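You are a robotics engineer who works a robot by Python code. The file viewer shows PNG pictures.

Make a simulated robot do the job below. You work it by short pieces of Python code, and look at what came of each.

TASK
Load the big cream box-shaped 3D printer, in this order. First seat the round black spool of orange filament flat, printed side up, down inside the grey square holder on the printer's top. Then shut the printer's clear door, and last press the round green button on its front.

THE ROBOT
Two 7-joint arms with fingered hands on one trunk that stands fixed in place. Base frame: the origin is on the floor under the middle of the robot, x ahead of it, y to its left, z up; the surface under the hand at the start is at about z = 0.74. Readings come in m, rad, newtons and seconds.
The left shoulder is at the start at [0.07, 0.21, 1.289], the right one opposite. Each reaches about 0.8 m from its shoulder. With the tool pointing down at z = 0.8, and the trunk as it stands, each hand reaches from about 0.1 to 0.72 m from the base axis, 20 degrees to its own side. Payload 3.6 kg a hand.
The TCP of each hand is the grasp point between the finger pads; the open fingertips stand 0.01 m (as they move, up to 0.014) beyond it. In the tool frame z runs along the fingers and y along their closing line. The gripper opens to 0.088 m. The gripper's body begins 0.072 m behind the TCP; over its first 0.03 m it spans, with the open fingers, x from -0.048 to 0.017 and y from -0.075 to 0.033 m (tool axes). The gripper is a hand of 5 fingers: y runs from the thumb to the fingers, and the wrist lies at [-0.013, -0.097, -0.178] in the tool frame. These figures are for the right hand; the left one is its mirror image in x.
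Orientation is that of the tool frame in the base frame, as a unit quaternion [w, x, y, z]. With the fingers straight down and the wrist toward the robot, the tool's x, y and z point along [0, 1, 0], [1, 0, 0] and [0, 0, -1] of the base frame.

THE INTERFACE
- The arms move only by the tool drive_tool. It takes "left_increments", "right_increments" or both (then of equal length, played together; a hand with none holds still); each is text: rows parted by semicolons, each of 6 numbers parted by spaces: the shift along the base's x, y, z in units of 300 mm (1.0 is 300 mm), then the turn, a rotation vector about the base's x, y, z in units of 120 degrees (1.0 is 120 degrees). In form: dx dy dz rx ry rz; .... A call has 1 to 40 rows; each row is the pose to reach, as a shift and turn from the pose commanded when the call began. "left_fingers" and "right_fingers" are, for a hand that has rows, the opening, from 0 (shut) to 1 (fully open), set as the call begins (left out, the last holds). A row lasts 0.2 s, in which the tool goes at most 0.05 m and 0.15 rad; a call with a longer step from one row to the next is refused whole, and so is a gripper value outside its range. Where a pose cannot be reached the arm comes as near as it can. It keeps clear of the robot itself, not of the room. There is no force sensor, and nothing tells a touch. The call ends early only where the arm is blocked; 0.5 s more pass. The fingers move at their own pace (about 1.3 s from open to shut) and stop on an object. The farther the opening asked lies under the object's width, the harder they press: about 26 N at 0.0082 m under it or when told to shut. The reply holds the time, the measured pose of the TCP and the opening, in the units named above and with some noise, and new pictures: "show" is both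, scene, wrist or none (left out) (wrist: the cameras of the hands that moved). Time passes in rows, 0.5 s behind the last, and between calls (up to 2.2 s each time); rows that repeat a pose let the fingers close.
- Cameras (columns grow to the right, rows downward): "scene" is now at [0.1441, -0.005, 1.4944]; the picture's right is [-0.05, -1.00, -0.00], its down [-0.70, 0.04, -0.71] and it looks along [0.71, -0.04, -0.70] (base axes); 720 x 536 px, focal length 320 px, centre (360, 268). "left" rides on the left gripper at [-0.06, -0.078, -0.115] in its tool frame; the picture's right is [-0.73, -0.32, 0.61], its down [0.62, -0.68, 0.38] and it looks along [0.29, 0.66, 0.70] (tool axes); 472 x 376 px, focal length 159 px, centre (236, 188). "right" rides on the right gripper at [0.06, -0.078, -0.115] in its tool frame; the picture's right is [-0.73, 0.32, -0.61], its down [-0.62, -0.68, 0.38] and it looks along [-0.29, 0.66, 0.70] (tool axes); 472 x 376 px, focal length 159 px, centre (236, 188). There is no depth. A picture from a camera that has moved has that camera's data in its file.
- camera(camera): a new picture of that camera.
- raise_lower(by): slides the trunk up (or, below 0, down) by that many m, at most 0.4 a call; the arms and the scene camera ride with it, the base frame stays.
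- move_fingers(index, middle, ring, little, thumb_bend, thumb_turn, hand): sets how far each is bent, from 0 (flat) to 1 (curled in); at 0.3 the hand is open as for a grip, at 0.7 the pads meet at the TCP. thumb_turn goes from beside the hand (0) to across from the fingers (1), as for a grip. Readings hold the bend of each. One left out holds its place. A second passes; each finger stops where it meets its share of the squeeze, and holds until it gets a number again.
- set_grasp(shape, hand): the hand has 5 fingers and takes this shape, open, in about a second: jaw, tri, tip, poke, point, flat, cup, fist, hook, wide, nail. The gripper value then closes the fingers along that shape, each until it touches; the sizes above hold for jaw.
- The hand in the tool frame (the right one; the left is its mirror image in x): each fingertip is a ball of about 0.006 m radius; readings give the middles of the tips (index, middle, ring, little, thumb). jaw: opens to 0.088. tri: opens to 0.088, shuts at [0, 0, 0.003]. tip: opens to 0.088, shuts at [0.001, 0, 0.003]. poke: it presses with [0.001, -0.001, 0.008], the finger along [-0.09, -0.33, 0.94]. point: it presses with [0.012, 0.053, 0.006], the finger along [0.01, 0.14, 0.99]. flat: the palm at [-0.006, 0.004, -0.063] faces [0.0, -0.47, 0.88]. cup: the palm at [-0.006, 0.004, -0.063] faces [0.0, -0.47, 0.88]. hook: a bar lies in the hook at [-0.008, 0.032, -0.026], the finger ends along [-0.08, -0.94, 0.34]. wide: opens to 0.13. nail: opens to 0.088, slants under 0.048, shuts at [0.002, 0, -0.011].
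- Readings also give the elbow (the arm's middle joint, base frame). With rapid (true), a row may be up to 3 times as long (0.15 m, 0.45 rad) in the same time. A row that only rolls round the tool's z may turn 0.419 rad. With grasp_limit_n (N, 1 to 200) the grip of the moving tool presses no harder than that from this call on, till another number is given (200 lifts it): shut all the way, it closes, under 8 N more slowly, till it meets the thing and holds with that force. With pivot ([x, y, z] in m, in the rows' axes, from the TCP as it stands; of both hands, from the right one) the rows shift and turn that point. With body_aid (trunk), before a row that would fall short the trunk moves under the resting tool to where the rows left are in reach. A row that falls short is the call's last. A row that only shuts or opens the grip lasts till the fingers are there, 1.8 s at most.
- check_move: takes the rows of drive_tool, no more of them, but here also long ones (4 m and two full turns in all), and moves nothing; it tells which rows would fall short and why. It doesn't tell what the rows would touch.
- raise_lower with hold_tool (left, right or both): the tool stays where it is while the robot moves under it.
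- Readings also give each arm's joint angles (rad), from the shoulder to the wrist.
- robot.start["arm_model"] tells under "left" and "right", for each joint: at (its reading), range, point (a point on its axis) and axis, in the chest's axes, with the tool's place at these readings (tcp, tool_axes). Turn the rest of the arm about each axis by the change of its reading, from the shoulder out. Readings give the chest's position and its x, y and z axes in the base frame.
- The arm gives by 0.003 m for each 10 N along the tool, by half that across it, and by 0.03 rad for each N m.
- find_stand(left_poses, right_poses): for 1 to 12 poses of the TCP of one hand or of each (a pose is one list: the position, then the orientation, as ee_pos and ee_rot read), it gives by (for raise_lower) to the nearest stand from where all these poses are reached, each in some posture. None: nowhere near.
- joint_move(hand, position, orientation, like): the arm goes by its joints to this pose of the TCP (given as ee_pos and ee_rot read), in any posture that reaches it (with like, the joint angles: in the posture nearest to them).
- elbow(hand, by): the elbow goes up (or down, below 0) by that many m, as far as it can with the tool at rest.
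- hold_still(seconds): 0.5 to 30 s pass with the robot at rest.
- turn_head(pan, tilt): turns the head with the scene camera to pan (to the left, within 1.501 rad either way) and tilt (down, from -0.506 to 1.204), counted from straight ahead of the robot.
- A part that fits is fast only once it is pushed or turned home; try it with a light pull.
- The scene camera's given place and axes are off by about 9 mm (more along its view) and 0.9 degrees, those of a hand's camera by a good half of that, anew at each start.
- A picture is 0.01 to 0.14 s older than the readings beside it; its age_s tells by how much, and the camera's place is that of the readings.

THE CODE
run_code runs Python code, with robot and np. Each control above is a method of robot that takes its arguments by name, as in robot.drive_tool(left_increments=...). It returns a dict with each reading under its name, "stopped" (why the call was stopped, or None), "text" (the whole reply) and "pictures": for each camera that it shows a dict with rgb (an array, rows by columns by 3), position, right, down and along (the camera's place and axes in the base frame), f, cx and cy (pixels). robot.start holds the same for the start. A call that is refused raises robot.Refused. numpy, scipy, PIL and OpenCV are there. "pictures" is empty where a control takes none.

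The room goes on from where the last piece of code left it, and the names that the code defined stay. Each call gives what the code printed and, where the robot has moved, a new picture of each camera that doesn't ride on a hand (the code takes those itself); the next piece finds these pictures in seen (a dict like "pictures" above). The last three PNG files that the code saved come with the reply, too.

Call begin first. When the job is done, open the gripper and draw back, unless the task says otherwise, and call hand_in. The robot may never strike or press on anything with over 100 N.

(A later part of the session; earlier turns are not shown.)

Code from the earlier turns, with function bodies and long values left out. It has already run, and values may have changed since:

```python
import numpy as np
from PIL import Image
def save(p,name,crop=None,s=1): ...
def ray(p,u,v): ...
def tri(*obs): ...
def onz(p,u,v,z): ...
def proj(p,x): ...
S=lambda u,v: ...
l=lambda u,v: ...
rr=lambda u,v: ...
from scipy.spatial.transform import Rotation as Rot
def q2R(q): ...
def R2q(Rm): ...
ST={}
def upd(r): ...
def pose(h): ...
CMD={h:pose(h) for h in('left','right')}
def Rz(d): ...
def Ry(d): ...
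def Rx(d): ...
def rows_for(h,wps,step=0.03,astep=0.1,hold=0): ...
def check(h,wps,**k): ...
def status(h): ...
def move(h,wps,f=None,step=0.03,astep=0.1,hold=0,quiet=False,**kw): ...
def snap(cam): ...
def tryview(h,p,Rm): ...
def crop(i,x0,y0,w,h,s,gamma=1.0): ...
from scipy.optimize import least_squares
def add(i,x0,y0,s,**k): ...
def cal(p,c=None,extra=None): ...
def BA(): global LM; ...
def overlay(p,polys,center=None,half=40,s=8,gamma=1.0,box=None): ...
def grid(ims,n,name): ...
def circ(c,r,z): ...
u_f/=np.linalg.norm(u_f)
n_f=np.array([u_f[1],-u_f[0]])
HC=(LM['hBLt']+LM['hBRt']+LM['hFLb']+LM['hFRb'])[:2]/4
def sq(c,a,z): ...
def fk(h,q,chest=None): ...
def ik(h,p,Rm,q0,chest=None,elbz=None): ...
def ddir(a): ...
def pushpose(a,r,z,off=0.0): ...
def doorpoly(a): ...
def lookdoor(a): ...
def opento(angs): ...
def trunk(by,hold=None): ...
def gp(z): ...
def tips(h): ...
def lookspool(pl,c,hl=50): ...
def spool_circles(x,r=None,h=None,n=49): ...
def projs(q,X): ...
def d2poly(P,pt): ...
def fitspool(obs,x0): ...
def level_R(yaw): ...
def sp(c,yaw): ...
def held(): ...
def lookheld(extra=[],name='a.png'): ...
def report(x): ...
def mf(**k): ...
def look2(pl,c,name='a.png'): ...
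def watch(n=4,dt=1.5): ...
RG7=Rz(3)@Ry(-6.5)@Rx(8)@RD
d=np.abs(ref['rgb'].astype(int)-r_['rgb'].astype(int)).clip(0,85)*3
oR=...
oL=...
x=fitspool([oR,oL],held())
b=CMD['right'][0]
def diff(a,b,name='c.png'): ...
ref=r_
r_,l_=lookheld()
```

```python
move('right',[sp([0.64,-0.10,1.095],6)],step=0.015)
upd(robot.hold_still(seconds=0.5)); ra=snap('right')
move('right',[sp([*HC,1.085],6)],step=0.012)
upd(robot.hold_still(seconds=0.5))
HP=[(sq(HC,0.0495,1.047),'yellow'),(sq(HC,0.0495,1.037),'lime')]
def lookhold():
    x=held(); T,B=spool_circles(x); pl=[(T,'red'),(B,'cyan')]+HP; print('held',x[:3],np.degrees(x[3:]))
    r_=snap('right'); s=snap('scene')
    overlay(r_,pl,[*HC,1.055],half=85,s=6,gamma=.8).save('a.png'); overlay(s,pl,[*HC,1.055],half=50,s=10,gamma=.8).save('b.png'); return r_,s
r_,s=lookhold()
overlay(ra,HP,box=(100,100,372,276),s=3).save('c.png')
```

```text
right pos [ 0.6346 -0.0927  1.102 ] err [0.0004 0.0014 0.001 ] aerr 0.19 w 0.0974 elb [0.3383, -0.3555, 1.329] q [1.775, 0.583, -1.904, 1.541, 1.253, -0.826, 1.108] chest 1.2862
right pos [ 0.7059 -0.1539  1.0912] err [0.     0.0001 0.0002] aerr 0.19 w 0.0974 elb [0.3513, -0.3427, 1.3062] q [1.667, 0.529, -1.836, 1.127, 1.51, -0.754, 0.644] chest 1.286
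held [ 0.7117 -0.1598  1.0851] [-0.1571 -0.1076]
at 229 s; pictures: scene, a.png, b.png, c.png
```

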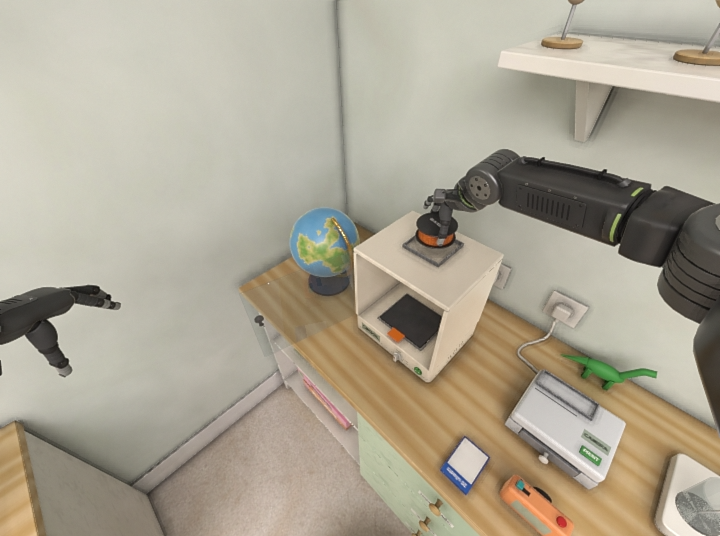

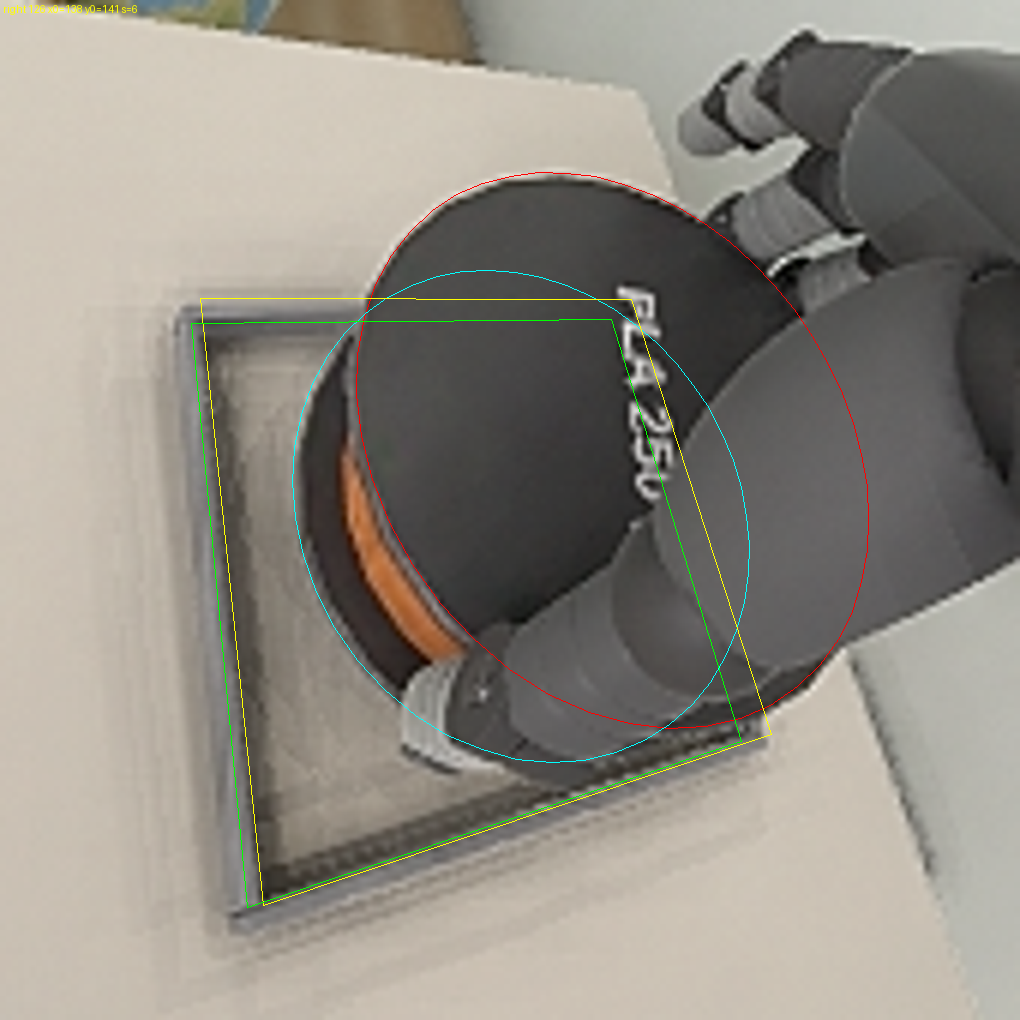

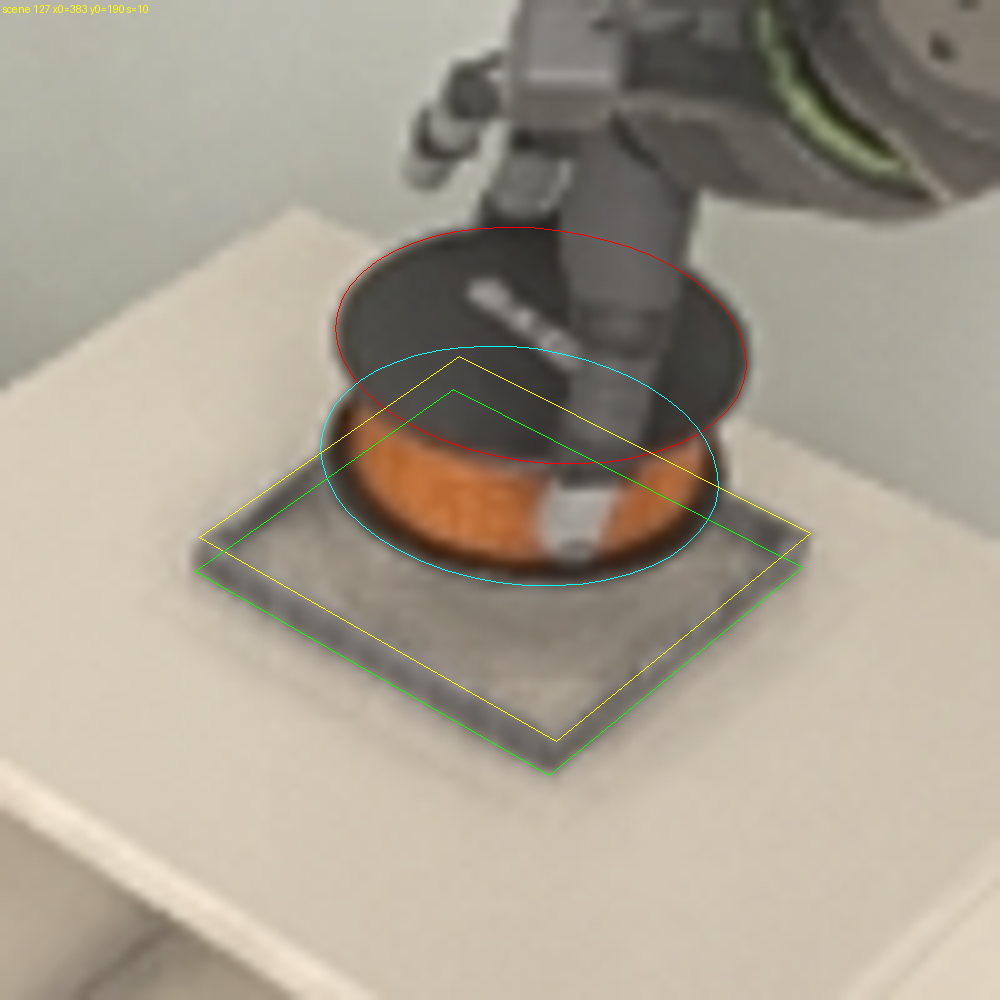

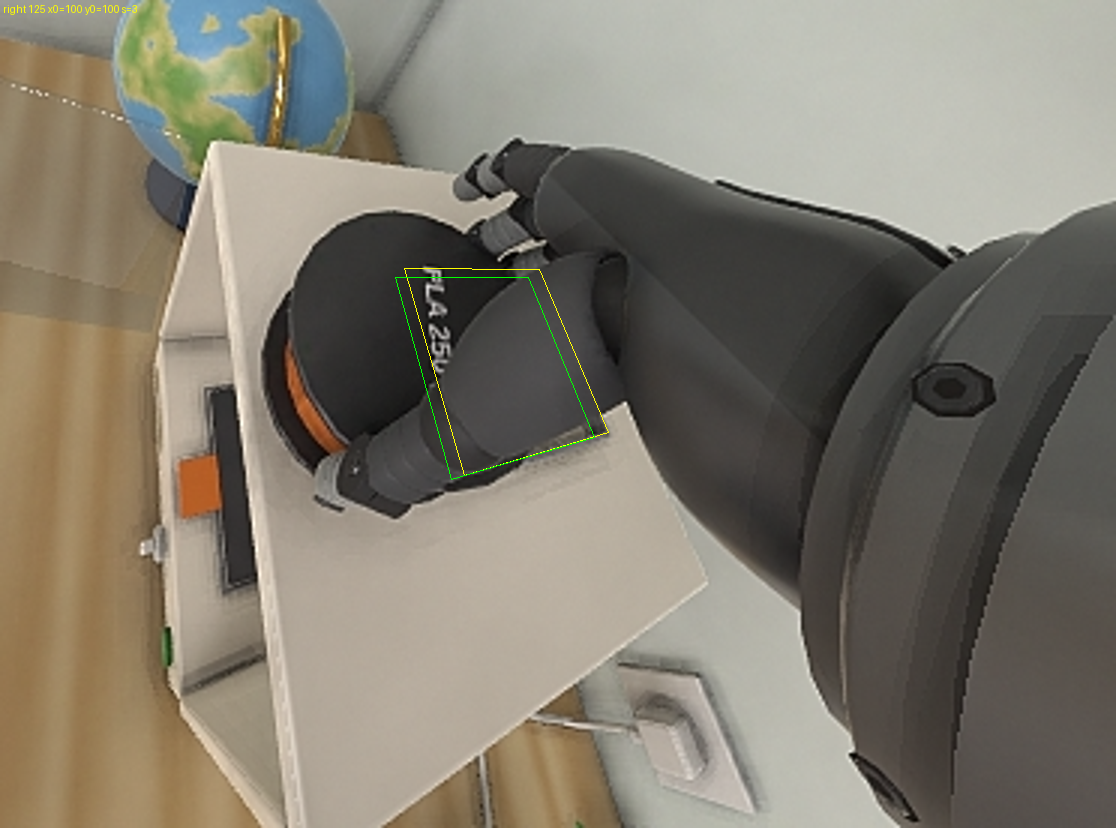

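```python
rb=r_; sb=s
move('right',[sp([HC[0]+0.025,HC[1]-0.035,1.10],6)],step=0.012); upd(robot.hold_still(seconds=0.7)); rc=snap('right')
move('right',[sp([HC[0]+0.02,HC[1]+0.01,1.125],6)],step=0.012); upd(robot.hold_still(seconds=0.7)); rd=snap('right')
overlay(rb,[],box=(150,160,140,150),s=7,gamma=.8).save('a.png')
overlay(rc,[],box=(110,130,150,150),s=7,gamma=.8).save('b.png')
overlay(rd,[],box=(140,180,140,140),s=7,gamma=.8).save('c.png')
```

```text
right pos [ 0.7301 -0.1886  1.1073] err [-0.0008  0.0004  0.0013] aerr 0.20 w 0.0974 elb [0.3544, -0.3316, 1.3008] q [1.637, 0.497, -1.751, 0.918, 1.632, -0.806, 0.398] chest 1.286
right pos [ 0.7243 -0.1425  1.1321] err [-0.0016  0.0015  0.0011] aerr 0.20 w 0.0974 elb [0.3586, -0.315, 1.3176] q [1.709, 0.438, -1.796, 0.97, 1.606, -0.834, 0.532] chest 1.2843
at 234 s; pictures: scene, a.png, b.png, c.png
```

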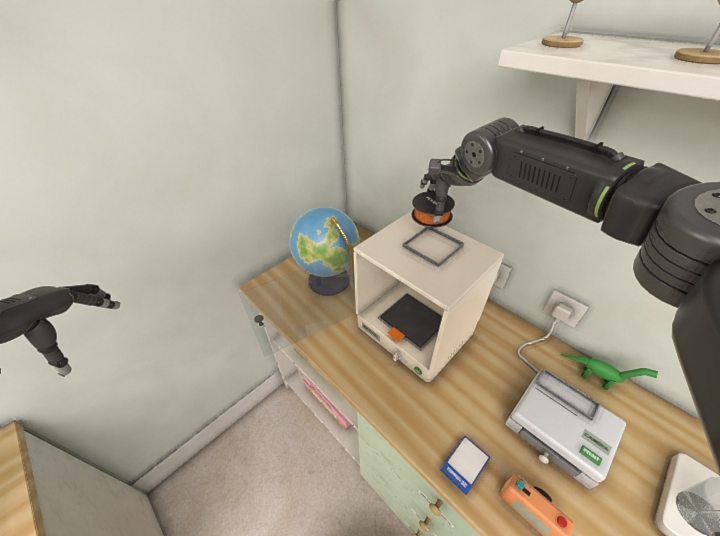

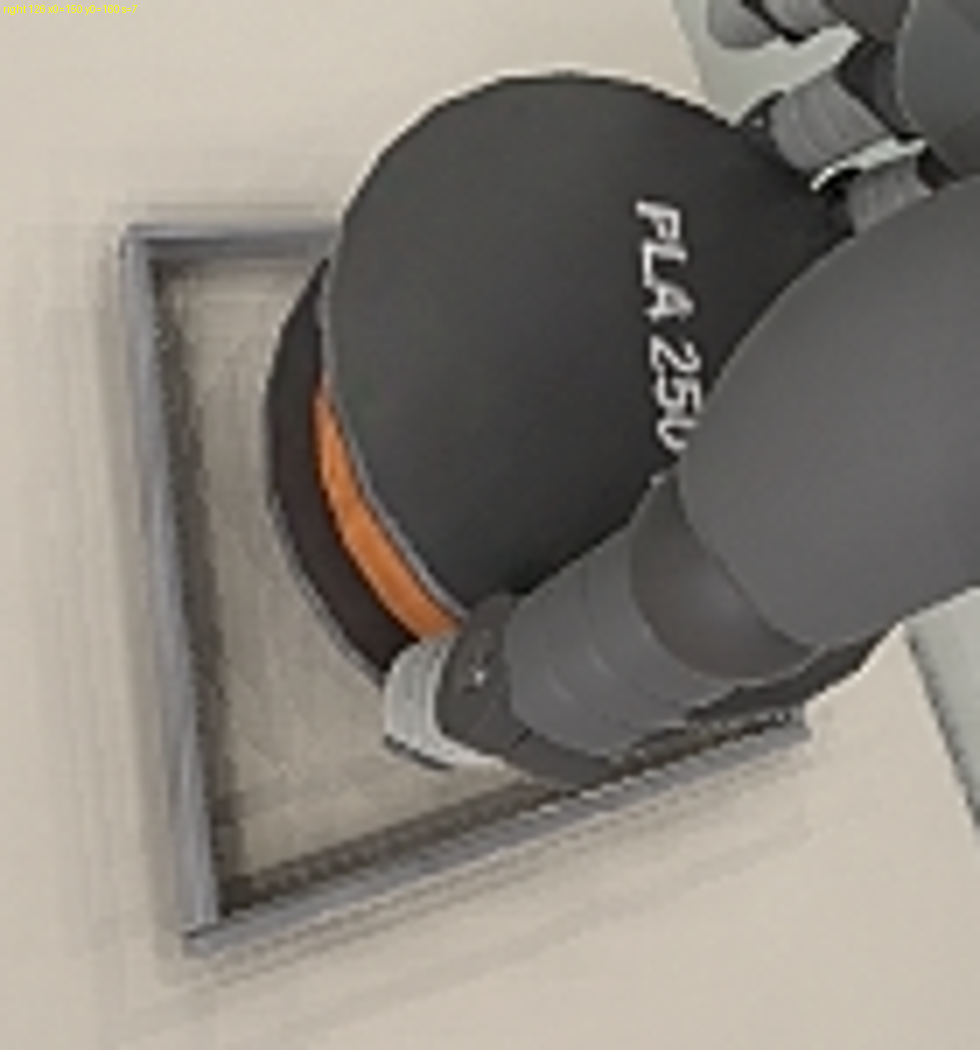

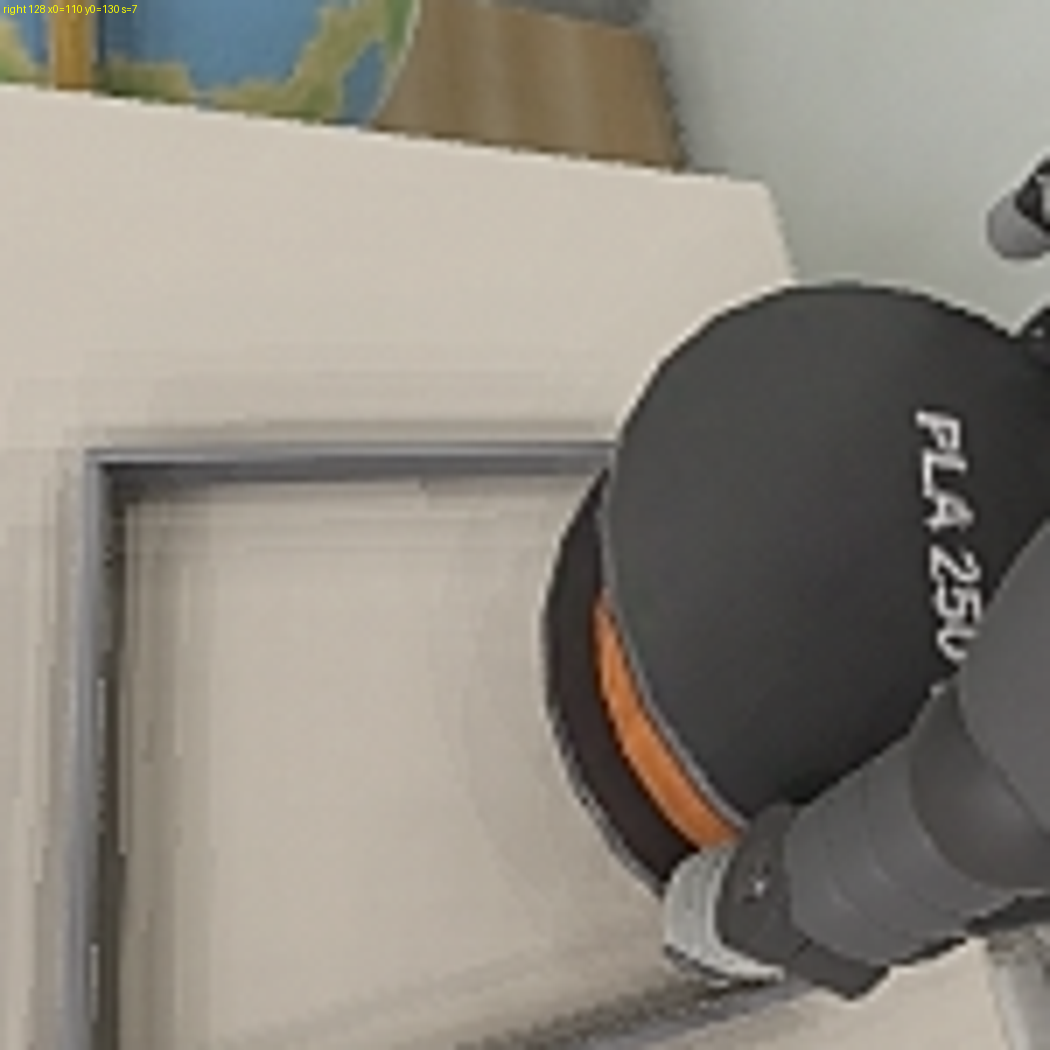

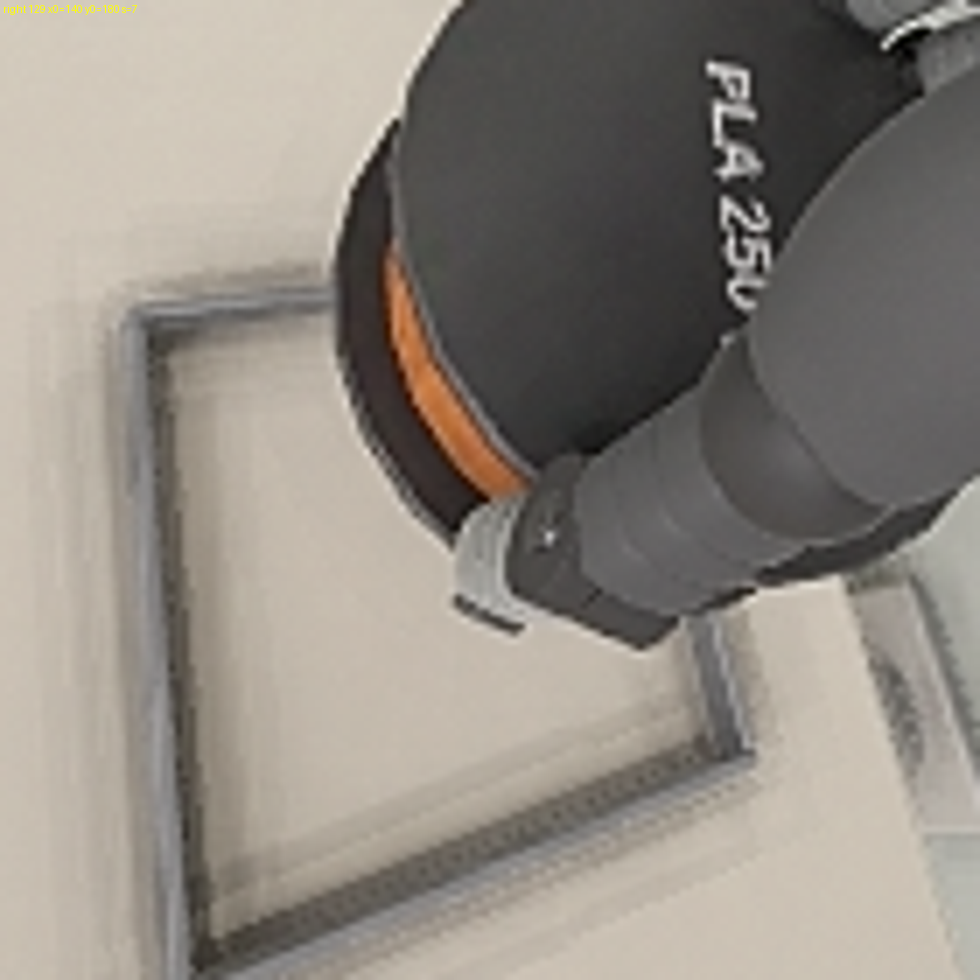

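```python
hobs=[(rb,(150,160,7),[((-1,1),0,(131,228)),((-1,1),1,(148,240)),((1,1),0,(200,953)),((1,1),1,(219,919)),((1,-1),0,(809,735))]),
(rc,(110,130,7),[((-1,1),0,(88,450)),((-1,1),1,(106,464))]),
(rd,(140,180,7),[((-1,1),0,(133,307)),((-1,1),1,(147,320)),((1,-1),0,(755,760)),((1,-1),1,(735,750))])]
def hres(x):
    c=x[:2]; z=x[2]; u=Rz(np.degrees(x[5]))[:2,:2]@u_f; n=np.array([u[1],-u[0]]); r=[]
    for p,(ox,oy,s),L_ in hobs:
        q=cal(p)
        for (i,j),k,(a,b) in L_: r.append(proj(q,np.r_[c+x[3+k]*(i*u+j*n),z])-[ox+a/s,oy+b/s])
    return np.ravel(r)
sol=least_squares(hres,np.r_[HC,1.047,0.0495,0.0465,0],x_scale=.001); print(sol.x,np.sqrt((sol.fun**2).mean()),np.sqrt(np.diag(np.linalg.inv(sol.jac.T@sol.jac)))*0.4)
oR=(rb,(150,160,7),[(560,71),(470,85),(390,145),(343,215),(330,320),(345,430),(400,535),(465,615),(660,88),(730,122),(810,702),(860,670),(895,630)],[(263,440),(275,345),(300,295),(280,540),(325,630),(375,690)])
oS=(sb,(383,190,10),[(336,330),(400,250),(520,228),(747,360),(720,300),(400,425),(480,458)],[(322,450),(370,535),(450,573),(540,586),(660,560),(725,480)])
x0=np.r_[HC,1.085,0,0]
for RS in(0.0435,0.044,0.045):
    print(RS); xa=fitspool([oR],x0); xb=fitspool([oR,oS],x0)
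RS=0.044
```

```text
[ 0.7068 -0.1581  1.0501  0.0487  0.0462  0.007 ] 0.3139879288847535 [0.0004 0.0002 0.001  0.0003 0.0003 0.002 ]
0.0435
c [ 0.7098 -0.16    1.0876] tilt [-2.2416 -0.1605] rms 0.22156256238657732 bottom z 1.0694096199075618 1.0728151235656467
c [ 0.7101 -0.16    1.0869] tilt [-1.9961 -0.4901] rms 0.32923200600427127 bottom z 1.0688936829227544 1.072013287099521
0.044
c [ 0.7108 -0.1604  1.0864] tilt [-2.1907 -0.0634] rms 0.2229363797084633 bottom z 1.0682203831967234 1.0715842454306883
c [ 0.7109 -0.1603  1.0859] tilt [-1.9532 -0.2711] rms 0.26353120956962284 bottom z 1.0679442618059098 1.0709722452213009
0.045
c [ 0.7126 -0.161   1.084 ] tilt [-2.0713  0.1149] rms 0.2421501494299022 bottom z 1.0658510925407831 1.0691039967628502
c [ 0.7127 -0.1609  1.084 ] tilt [-1.855   0.1637] rms 0.30553167018321714 bottom z 1.0660051749062154 1.0689270969251778
at 234 s; pictures: none, as the robot has not moved
```

```python
xb=fitspool([oR,oS],x0)
p=np.array(rb['read']['right_ee_pos']); Rm=q2R(rb['read']['right_ee_rot'])
IN_p=Rm.T@(xb[:3]-p); IN_n=Rm.T@Rot.from_rotvec([xb[3],xb[4],0]).as_matrix()[:,2]; print(IN_p,IN_n)
HC=np.array([0.7071,-0.1583]); u0=u_f.copy(); n0=n_f.copy()
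HP=[(sq(HC,0.0487,1.050),'yellow'),(sq(HC,0.0462,1.050),'lime')]
move('right',[sp([*HC,1.09],6),sp([*HC,1.0705],6)],step=0.006)
upd(robot.hold_still(seconds=0.7))
r_,s=lookhold()
```

```text
c [ 0.7109 -0.1603  1.0859] tilt [-1.9532 -0.2711] rms 0.26353120956962284 bottom z 1.0679442618059098 1.0709722452213009
[-0.0077  0.0043  0.0039] [ 0.2064  0.0178 -0.9783]
right pos [ 0.7    -0.1519  1.0782] err [-0.0021  0.0001  0.0024] aerr 0.17 w 0.0974 elb [0.3459, -0.3445, 1.2969] q [1.648, 0.541, -1.847, 1.147, 1.515, -0.716, 0.661] chest 1.2853
held [ 0.7049 -0.1583  1.0728] [-0.0285  0.1603]
at 238 s; pictures: scene, a.png, b.png
```

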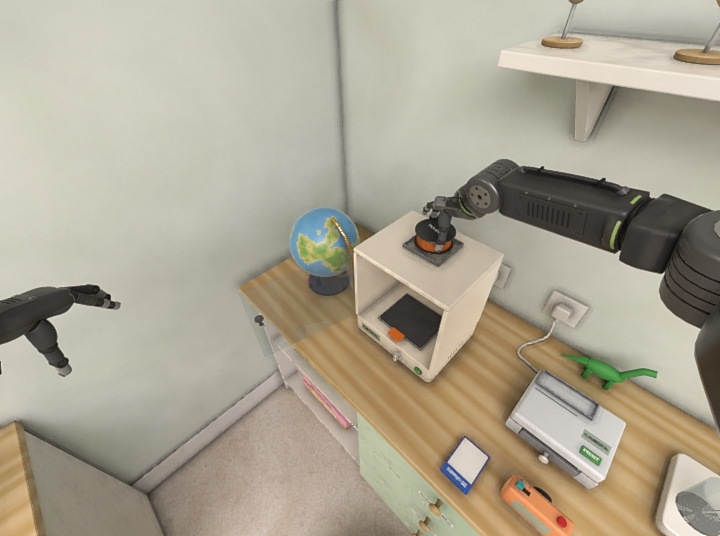

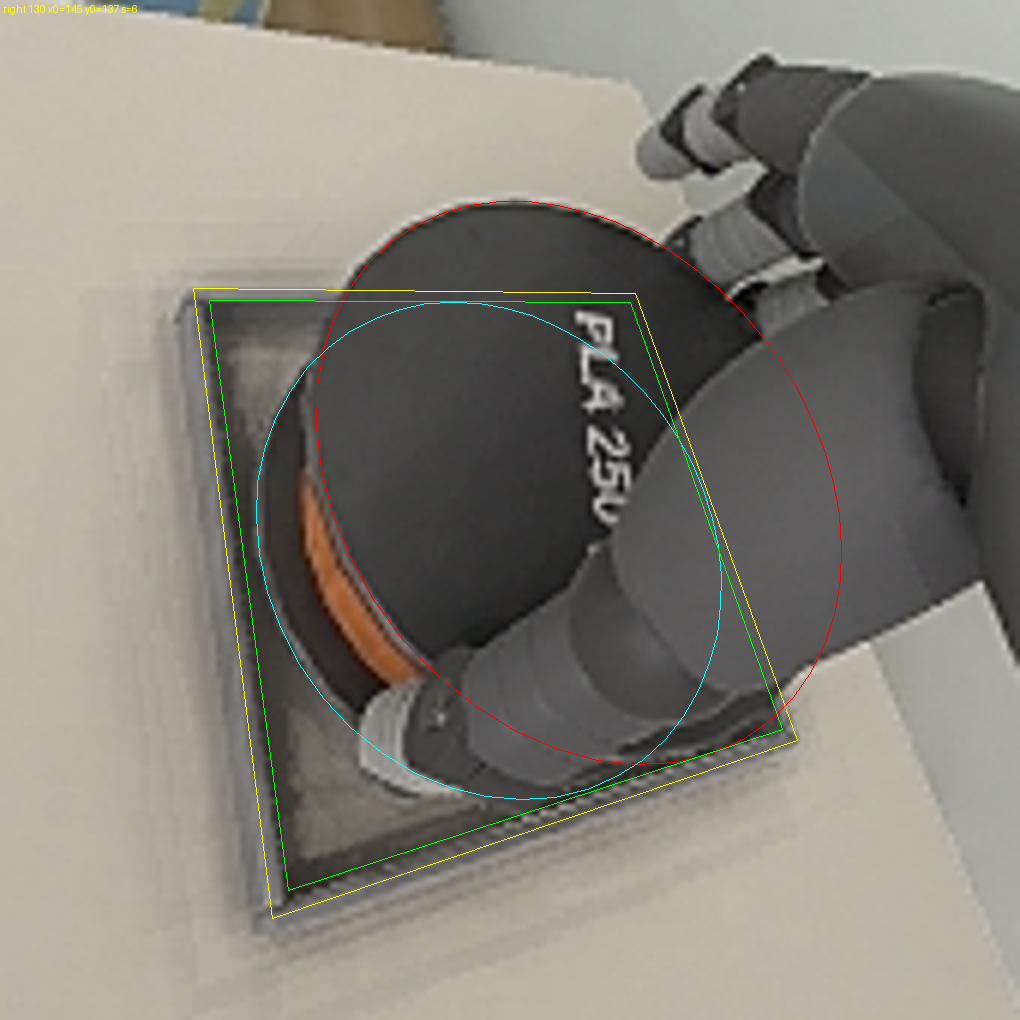

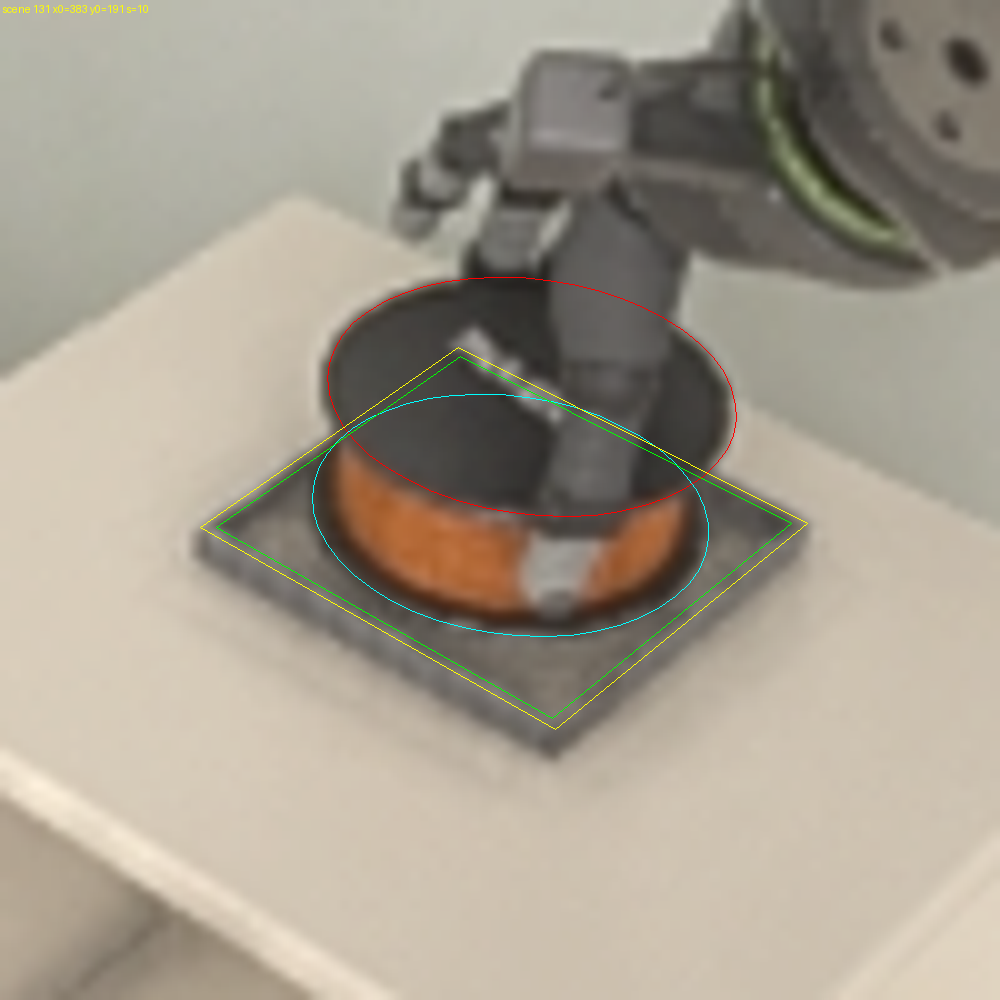

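```python
ref=r_
off=np.array([0.001,0.0])
move('right',[sp([*(HC+off),1.0675],6)],step=0.002)
move('right',[sp([*(HC+off),1.0605],6)],step=0.002)
upd(robot.hold_still(seconds=0.7)); print(ST['right_fingertips'])
r_,s=lookhold(); diff(ref,r_)
```

```text
right pos [ 0.7023 -0.1505  1.0745] err [-0.0008  0.0015  0.0017] aerr 0.17 w 0.0974 elb [0.3455, -0.3442, 1.2994] q [1.641, 0.539, -1.845, 1.14, 1.515, -0.712, 0.656] chest 1.2853
right pos [ 0.7019 -0.1521  1.0679] err [-0.0012 -0.0001  0.0021] aerr 0.17 w 0.0974 elb [0.3467, -0.3432, 1.2952] q [1.627, 0.538, -1.847, 1.136, 1.508, -0.7, 0.658] chest 1.2853
[[0.0078, 0.0698, -0.0109], [-0.0087, 0.048, 0.0028], [-0.0227, 0.0459, 0.0], [-0.0409, 0.0567, -0.0229], [0.0016, -0.0408, 0.0029]]
held [ 0.7069 -0.1585  1.0626] [-0.0285  0.1603]
at 240 s; pictures: scene, a.png, b.png, c.png
```

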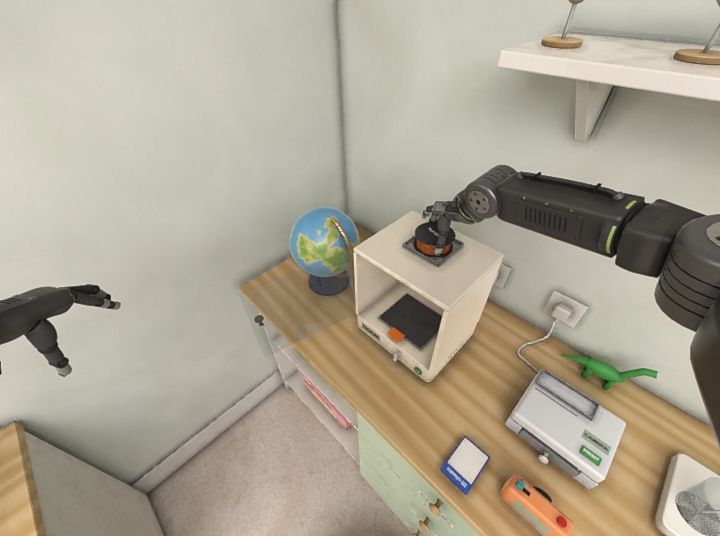

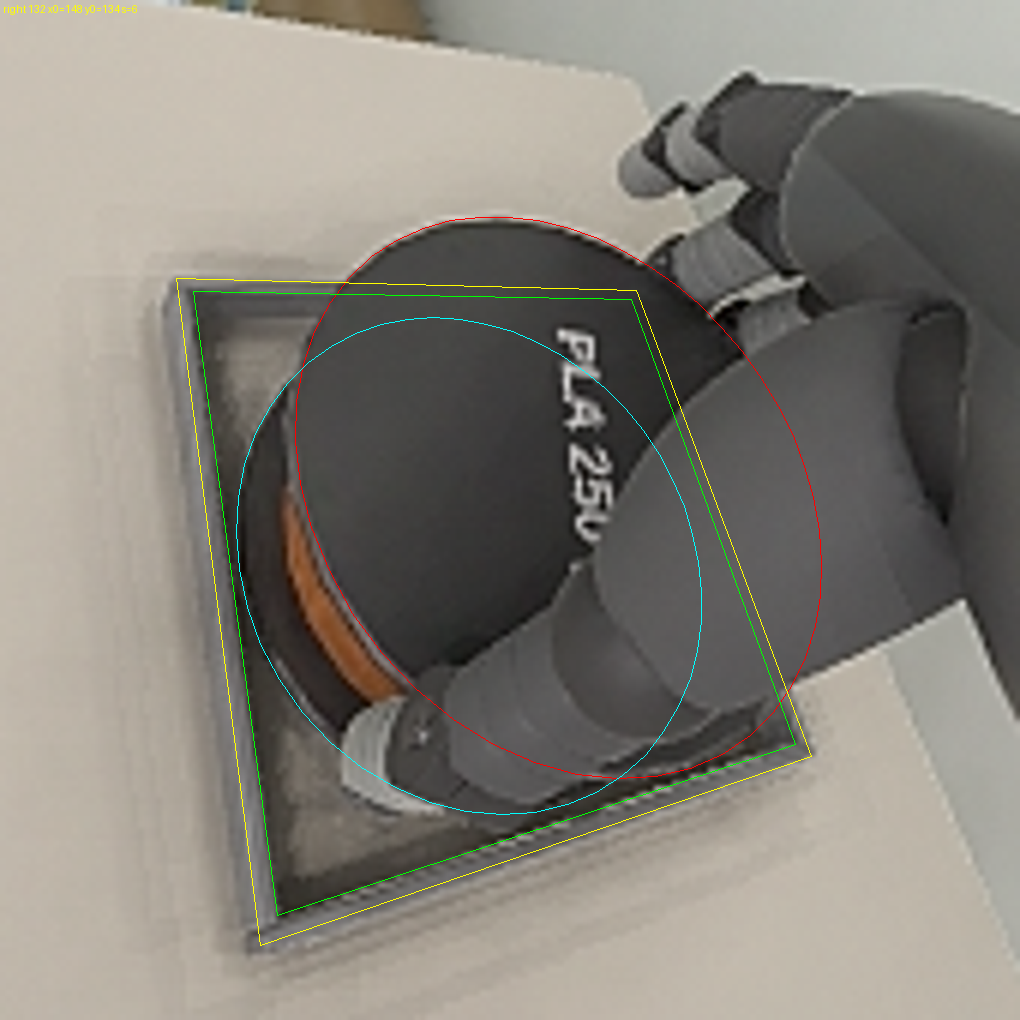

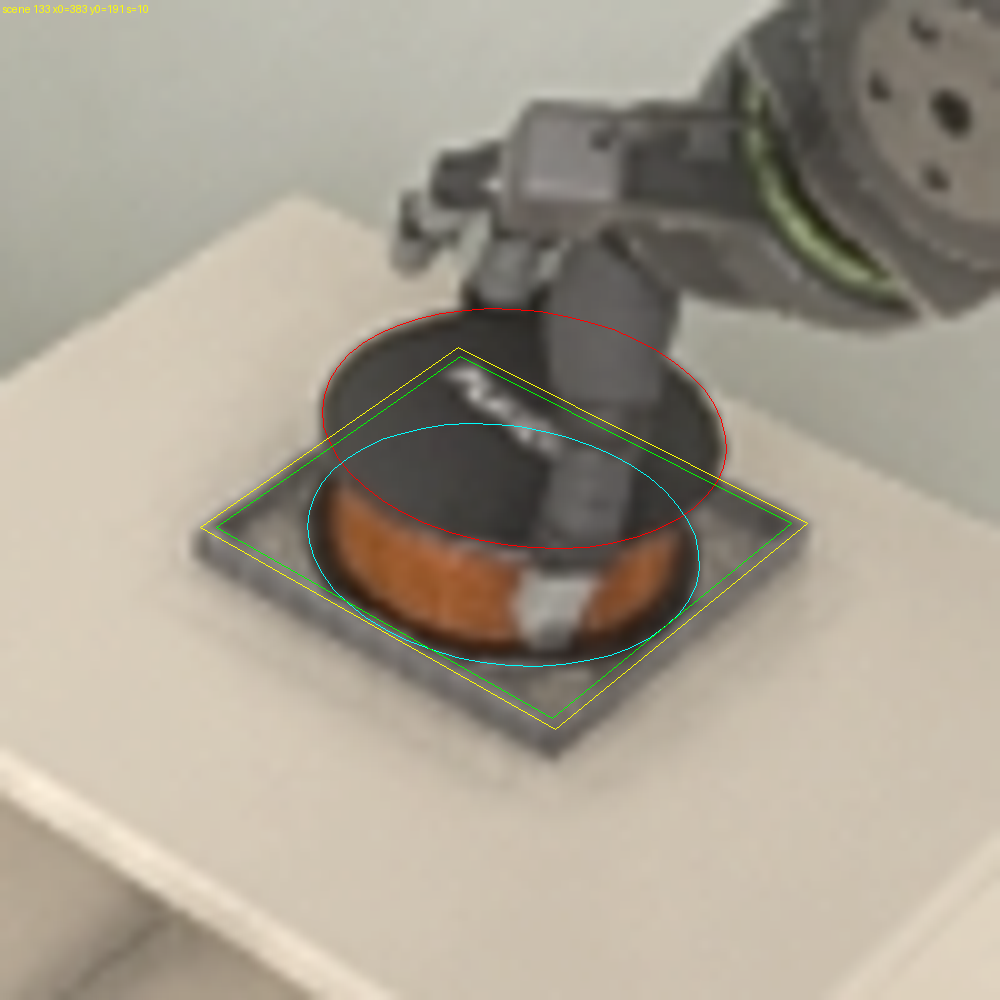

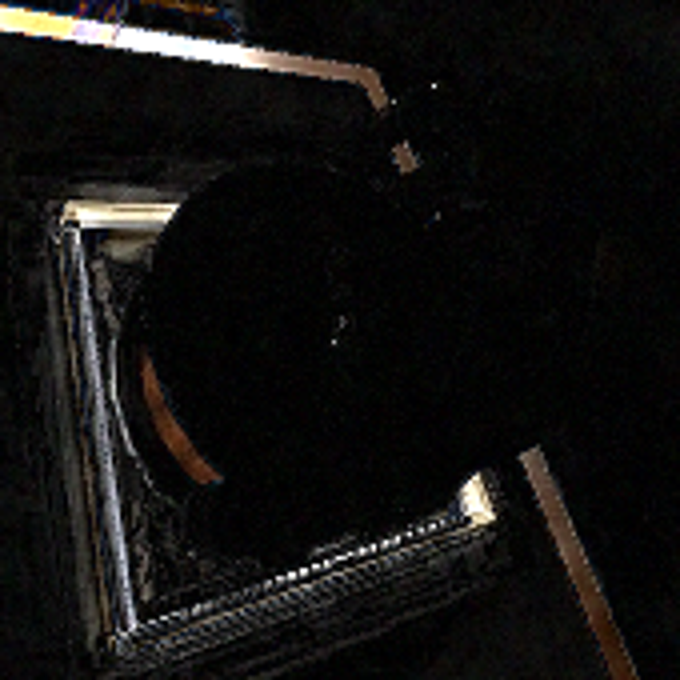

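```python
move('right',[sp([*(HC+off),1.0535],6)],step=0.002)
upd(robot.hold_still(seconds=0.7)); print(ST['right_fingertips'])
r_,s=lookhold(); diff(ref,r_)
```

```text
right pos [ 0.701  -0.151   1.0641] err [-0.0021  0.001   0.0053] aerr 0.17 w 0.0969 elb [0.3488, -0.3428, 1.291] q [1.616, 0.531, -1.843, 1.124, 1.508, -0.695, 0.651] chest 1.2859
[[0.0078, 0.0698, -0.0109], [-0.0086, 0.048, 0.0027], [-0.0227, 0.0459, 0.0], [-0.0409, 0.0567, -0.0229], [0.0016, -0.0408, 0.0029]]
held [ 0.7061 -0.1573  1.0587] [-0.1887  0.1691]
at 242 s; pictures: scene, a.png, b.png, c.png
```

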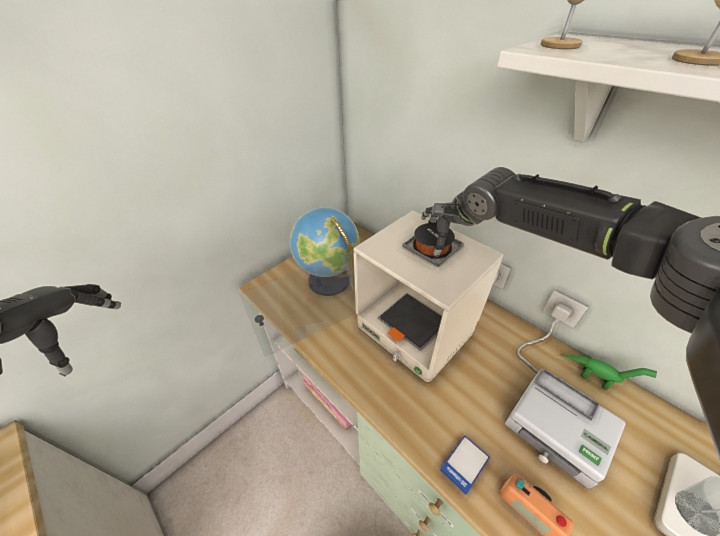

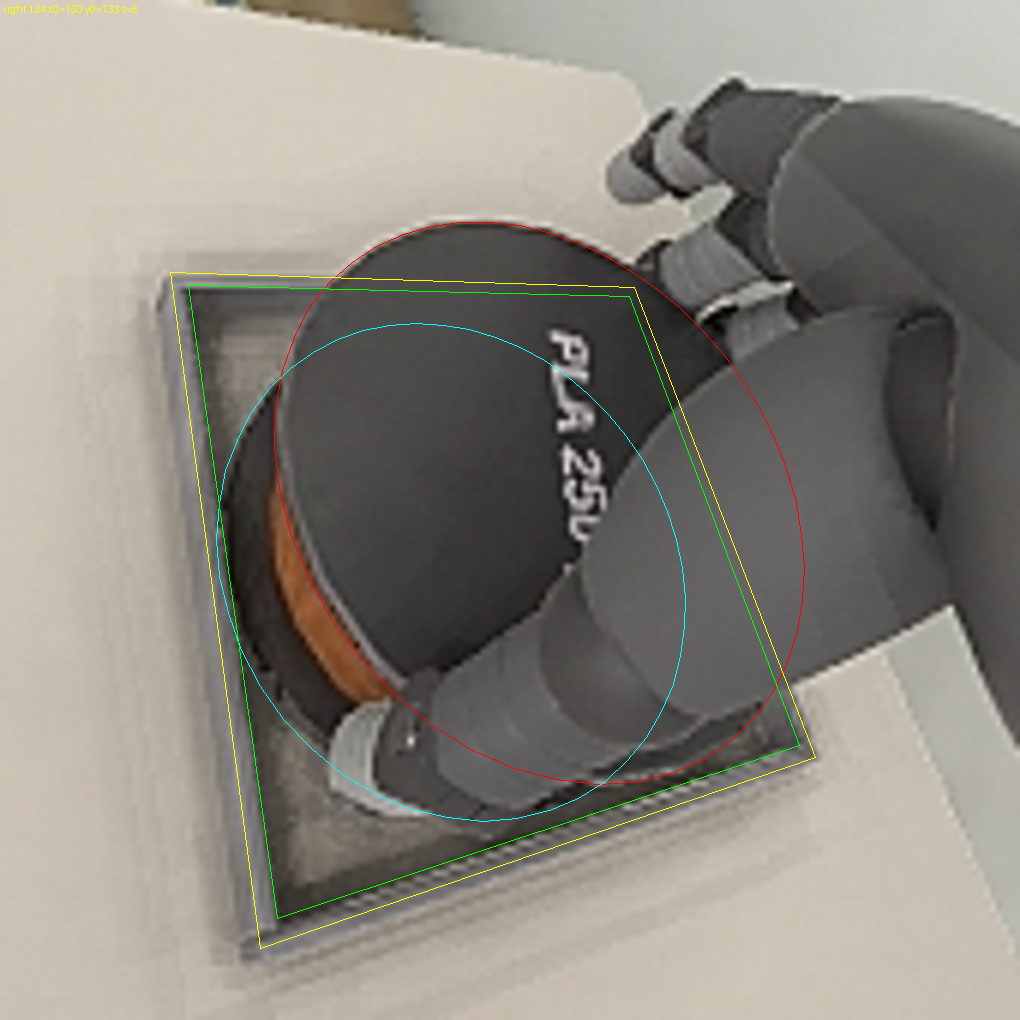

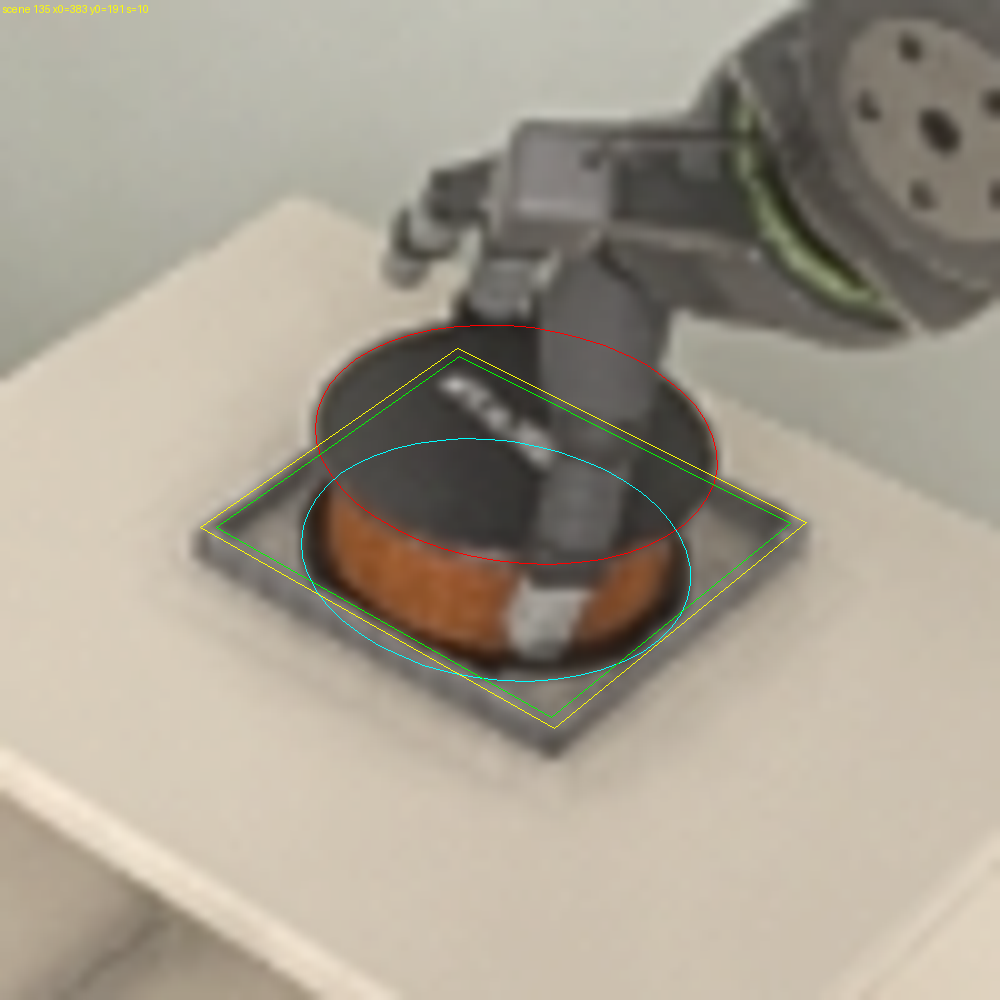

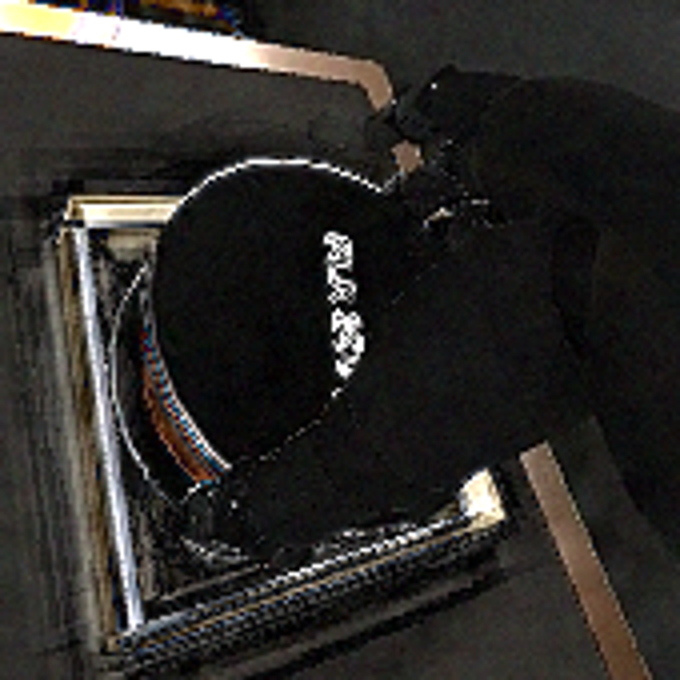

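```python
p,Rm=CMD['right']
move('right',[(p+[0,0,0.002],Rm)],f=1.0,hold=6)
print(ST['right_fingertips'])
move('right',[(p+[0,0,0.055],Rm)],step=0.006)
move('right',[(p+[0.01,-0.025,0.06],Rm)],step=0.01)
upd(robot.hold_still(seconds=0.7))
r_=snap('right'); s=snap('scene')
overlay(r_,[],[*HC,1.055],half=75,s=7,gamma=.7).save('a.png'); overlay(s,[],[*HC,1.055],half=50,s=10,gamma=.8).save('b.png')
```

```text
right pos [ 0.7019 -0.1519  1.0624] err [-0.0012  0.0001  0.0016] aerr 0.14 w 0.1286 elb [0.3481, -0.342, 1.2902] q [1.616, 0.534, -1.845, 1.129, 1.501, -0.693, 0.658] chest 1.2852
[[0.0061, 0.0713, -0.0123], [-0.0091, 0.0708, -0.0112], [-0.0234, 0.0708, -0.0139], [-0.0387, 0.0661, -0.0317], [-0.0001, -0.0707, -0.0123]]
right pos [ 0.7007 -0.152   1.1154] err [-0.0024  0.      0.0016] aerr 0.14 w 0.1289 elb [0.3453, -0.3448, 1.3156] q [1.721, 0.543, -1.841, 1.15, 1.569, -0.778, 0.635] chest 1.2833
right pos [ 0.7113 -0.1752  1.1209] err [-0.0018  0.0018  0.0021] aerr 0.14 w 0.1289 elb [0.3441, -0.3464, 1.312] q [1.698, 0.555, -1.798, 1.068, 1.627, -0.801, 0.51] chest 1.2833
at 248 s; pictures: scene, a.png, b.png
```

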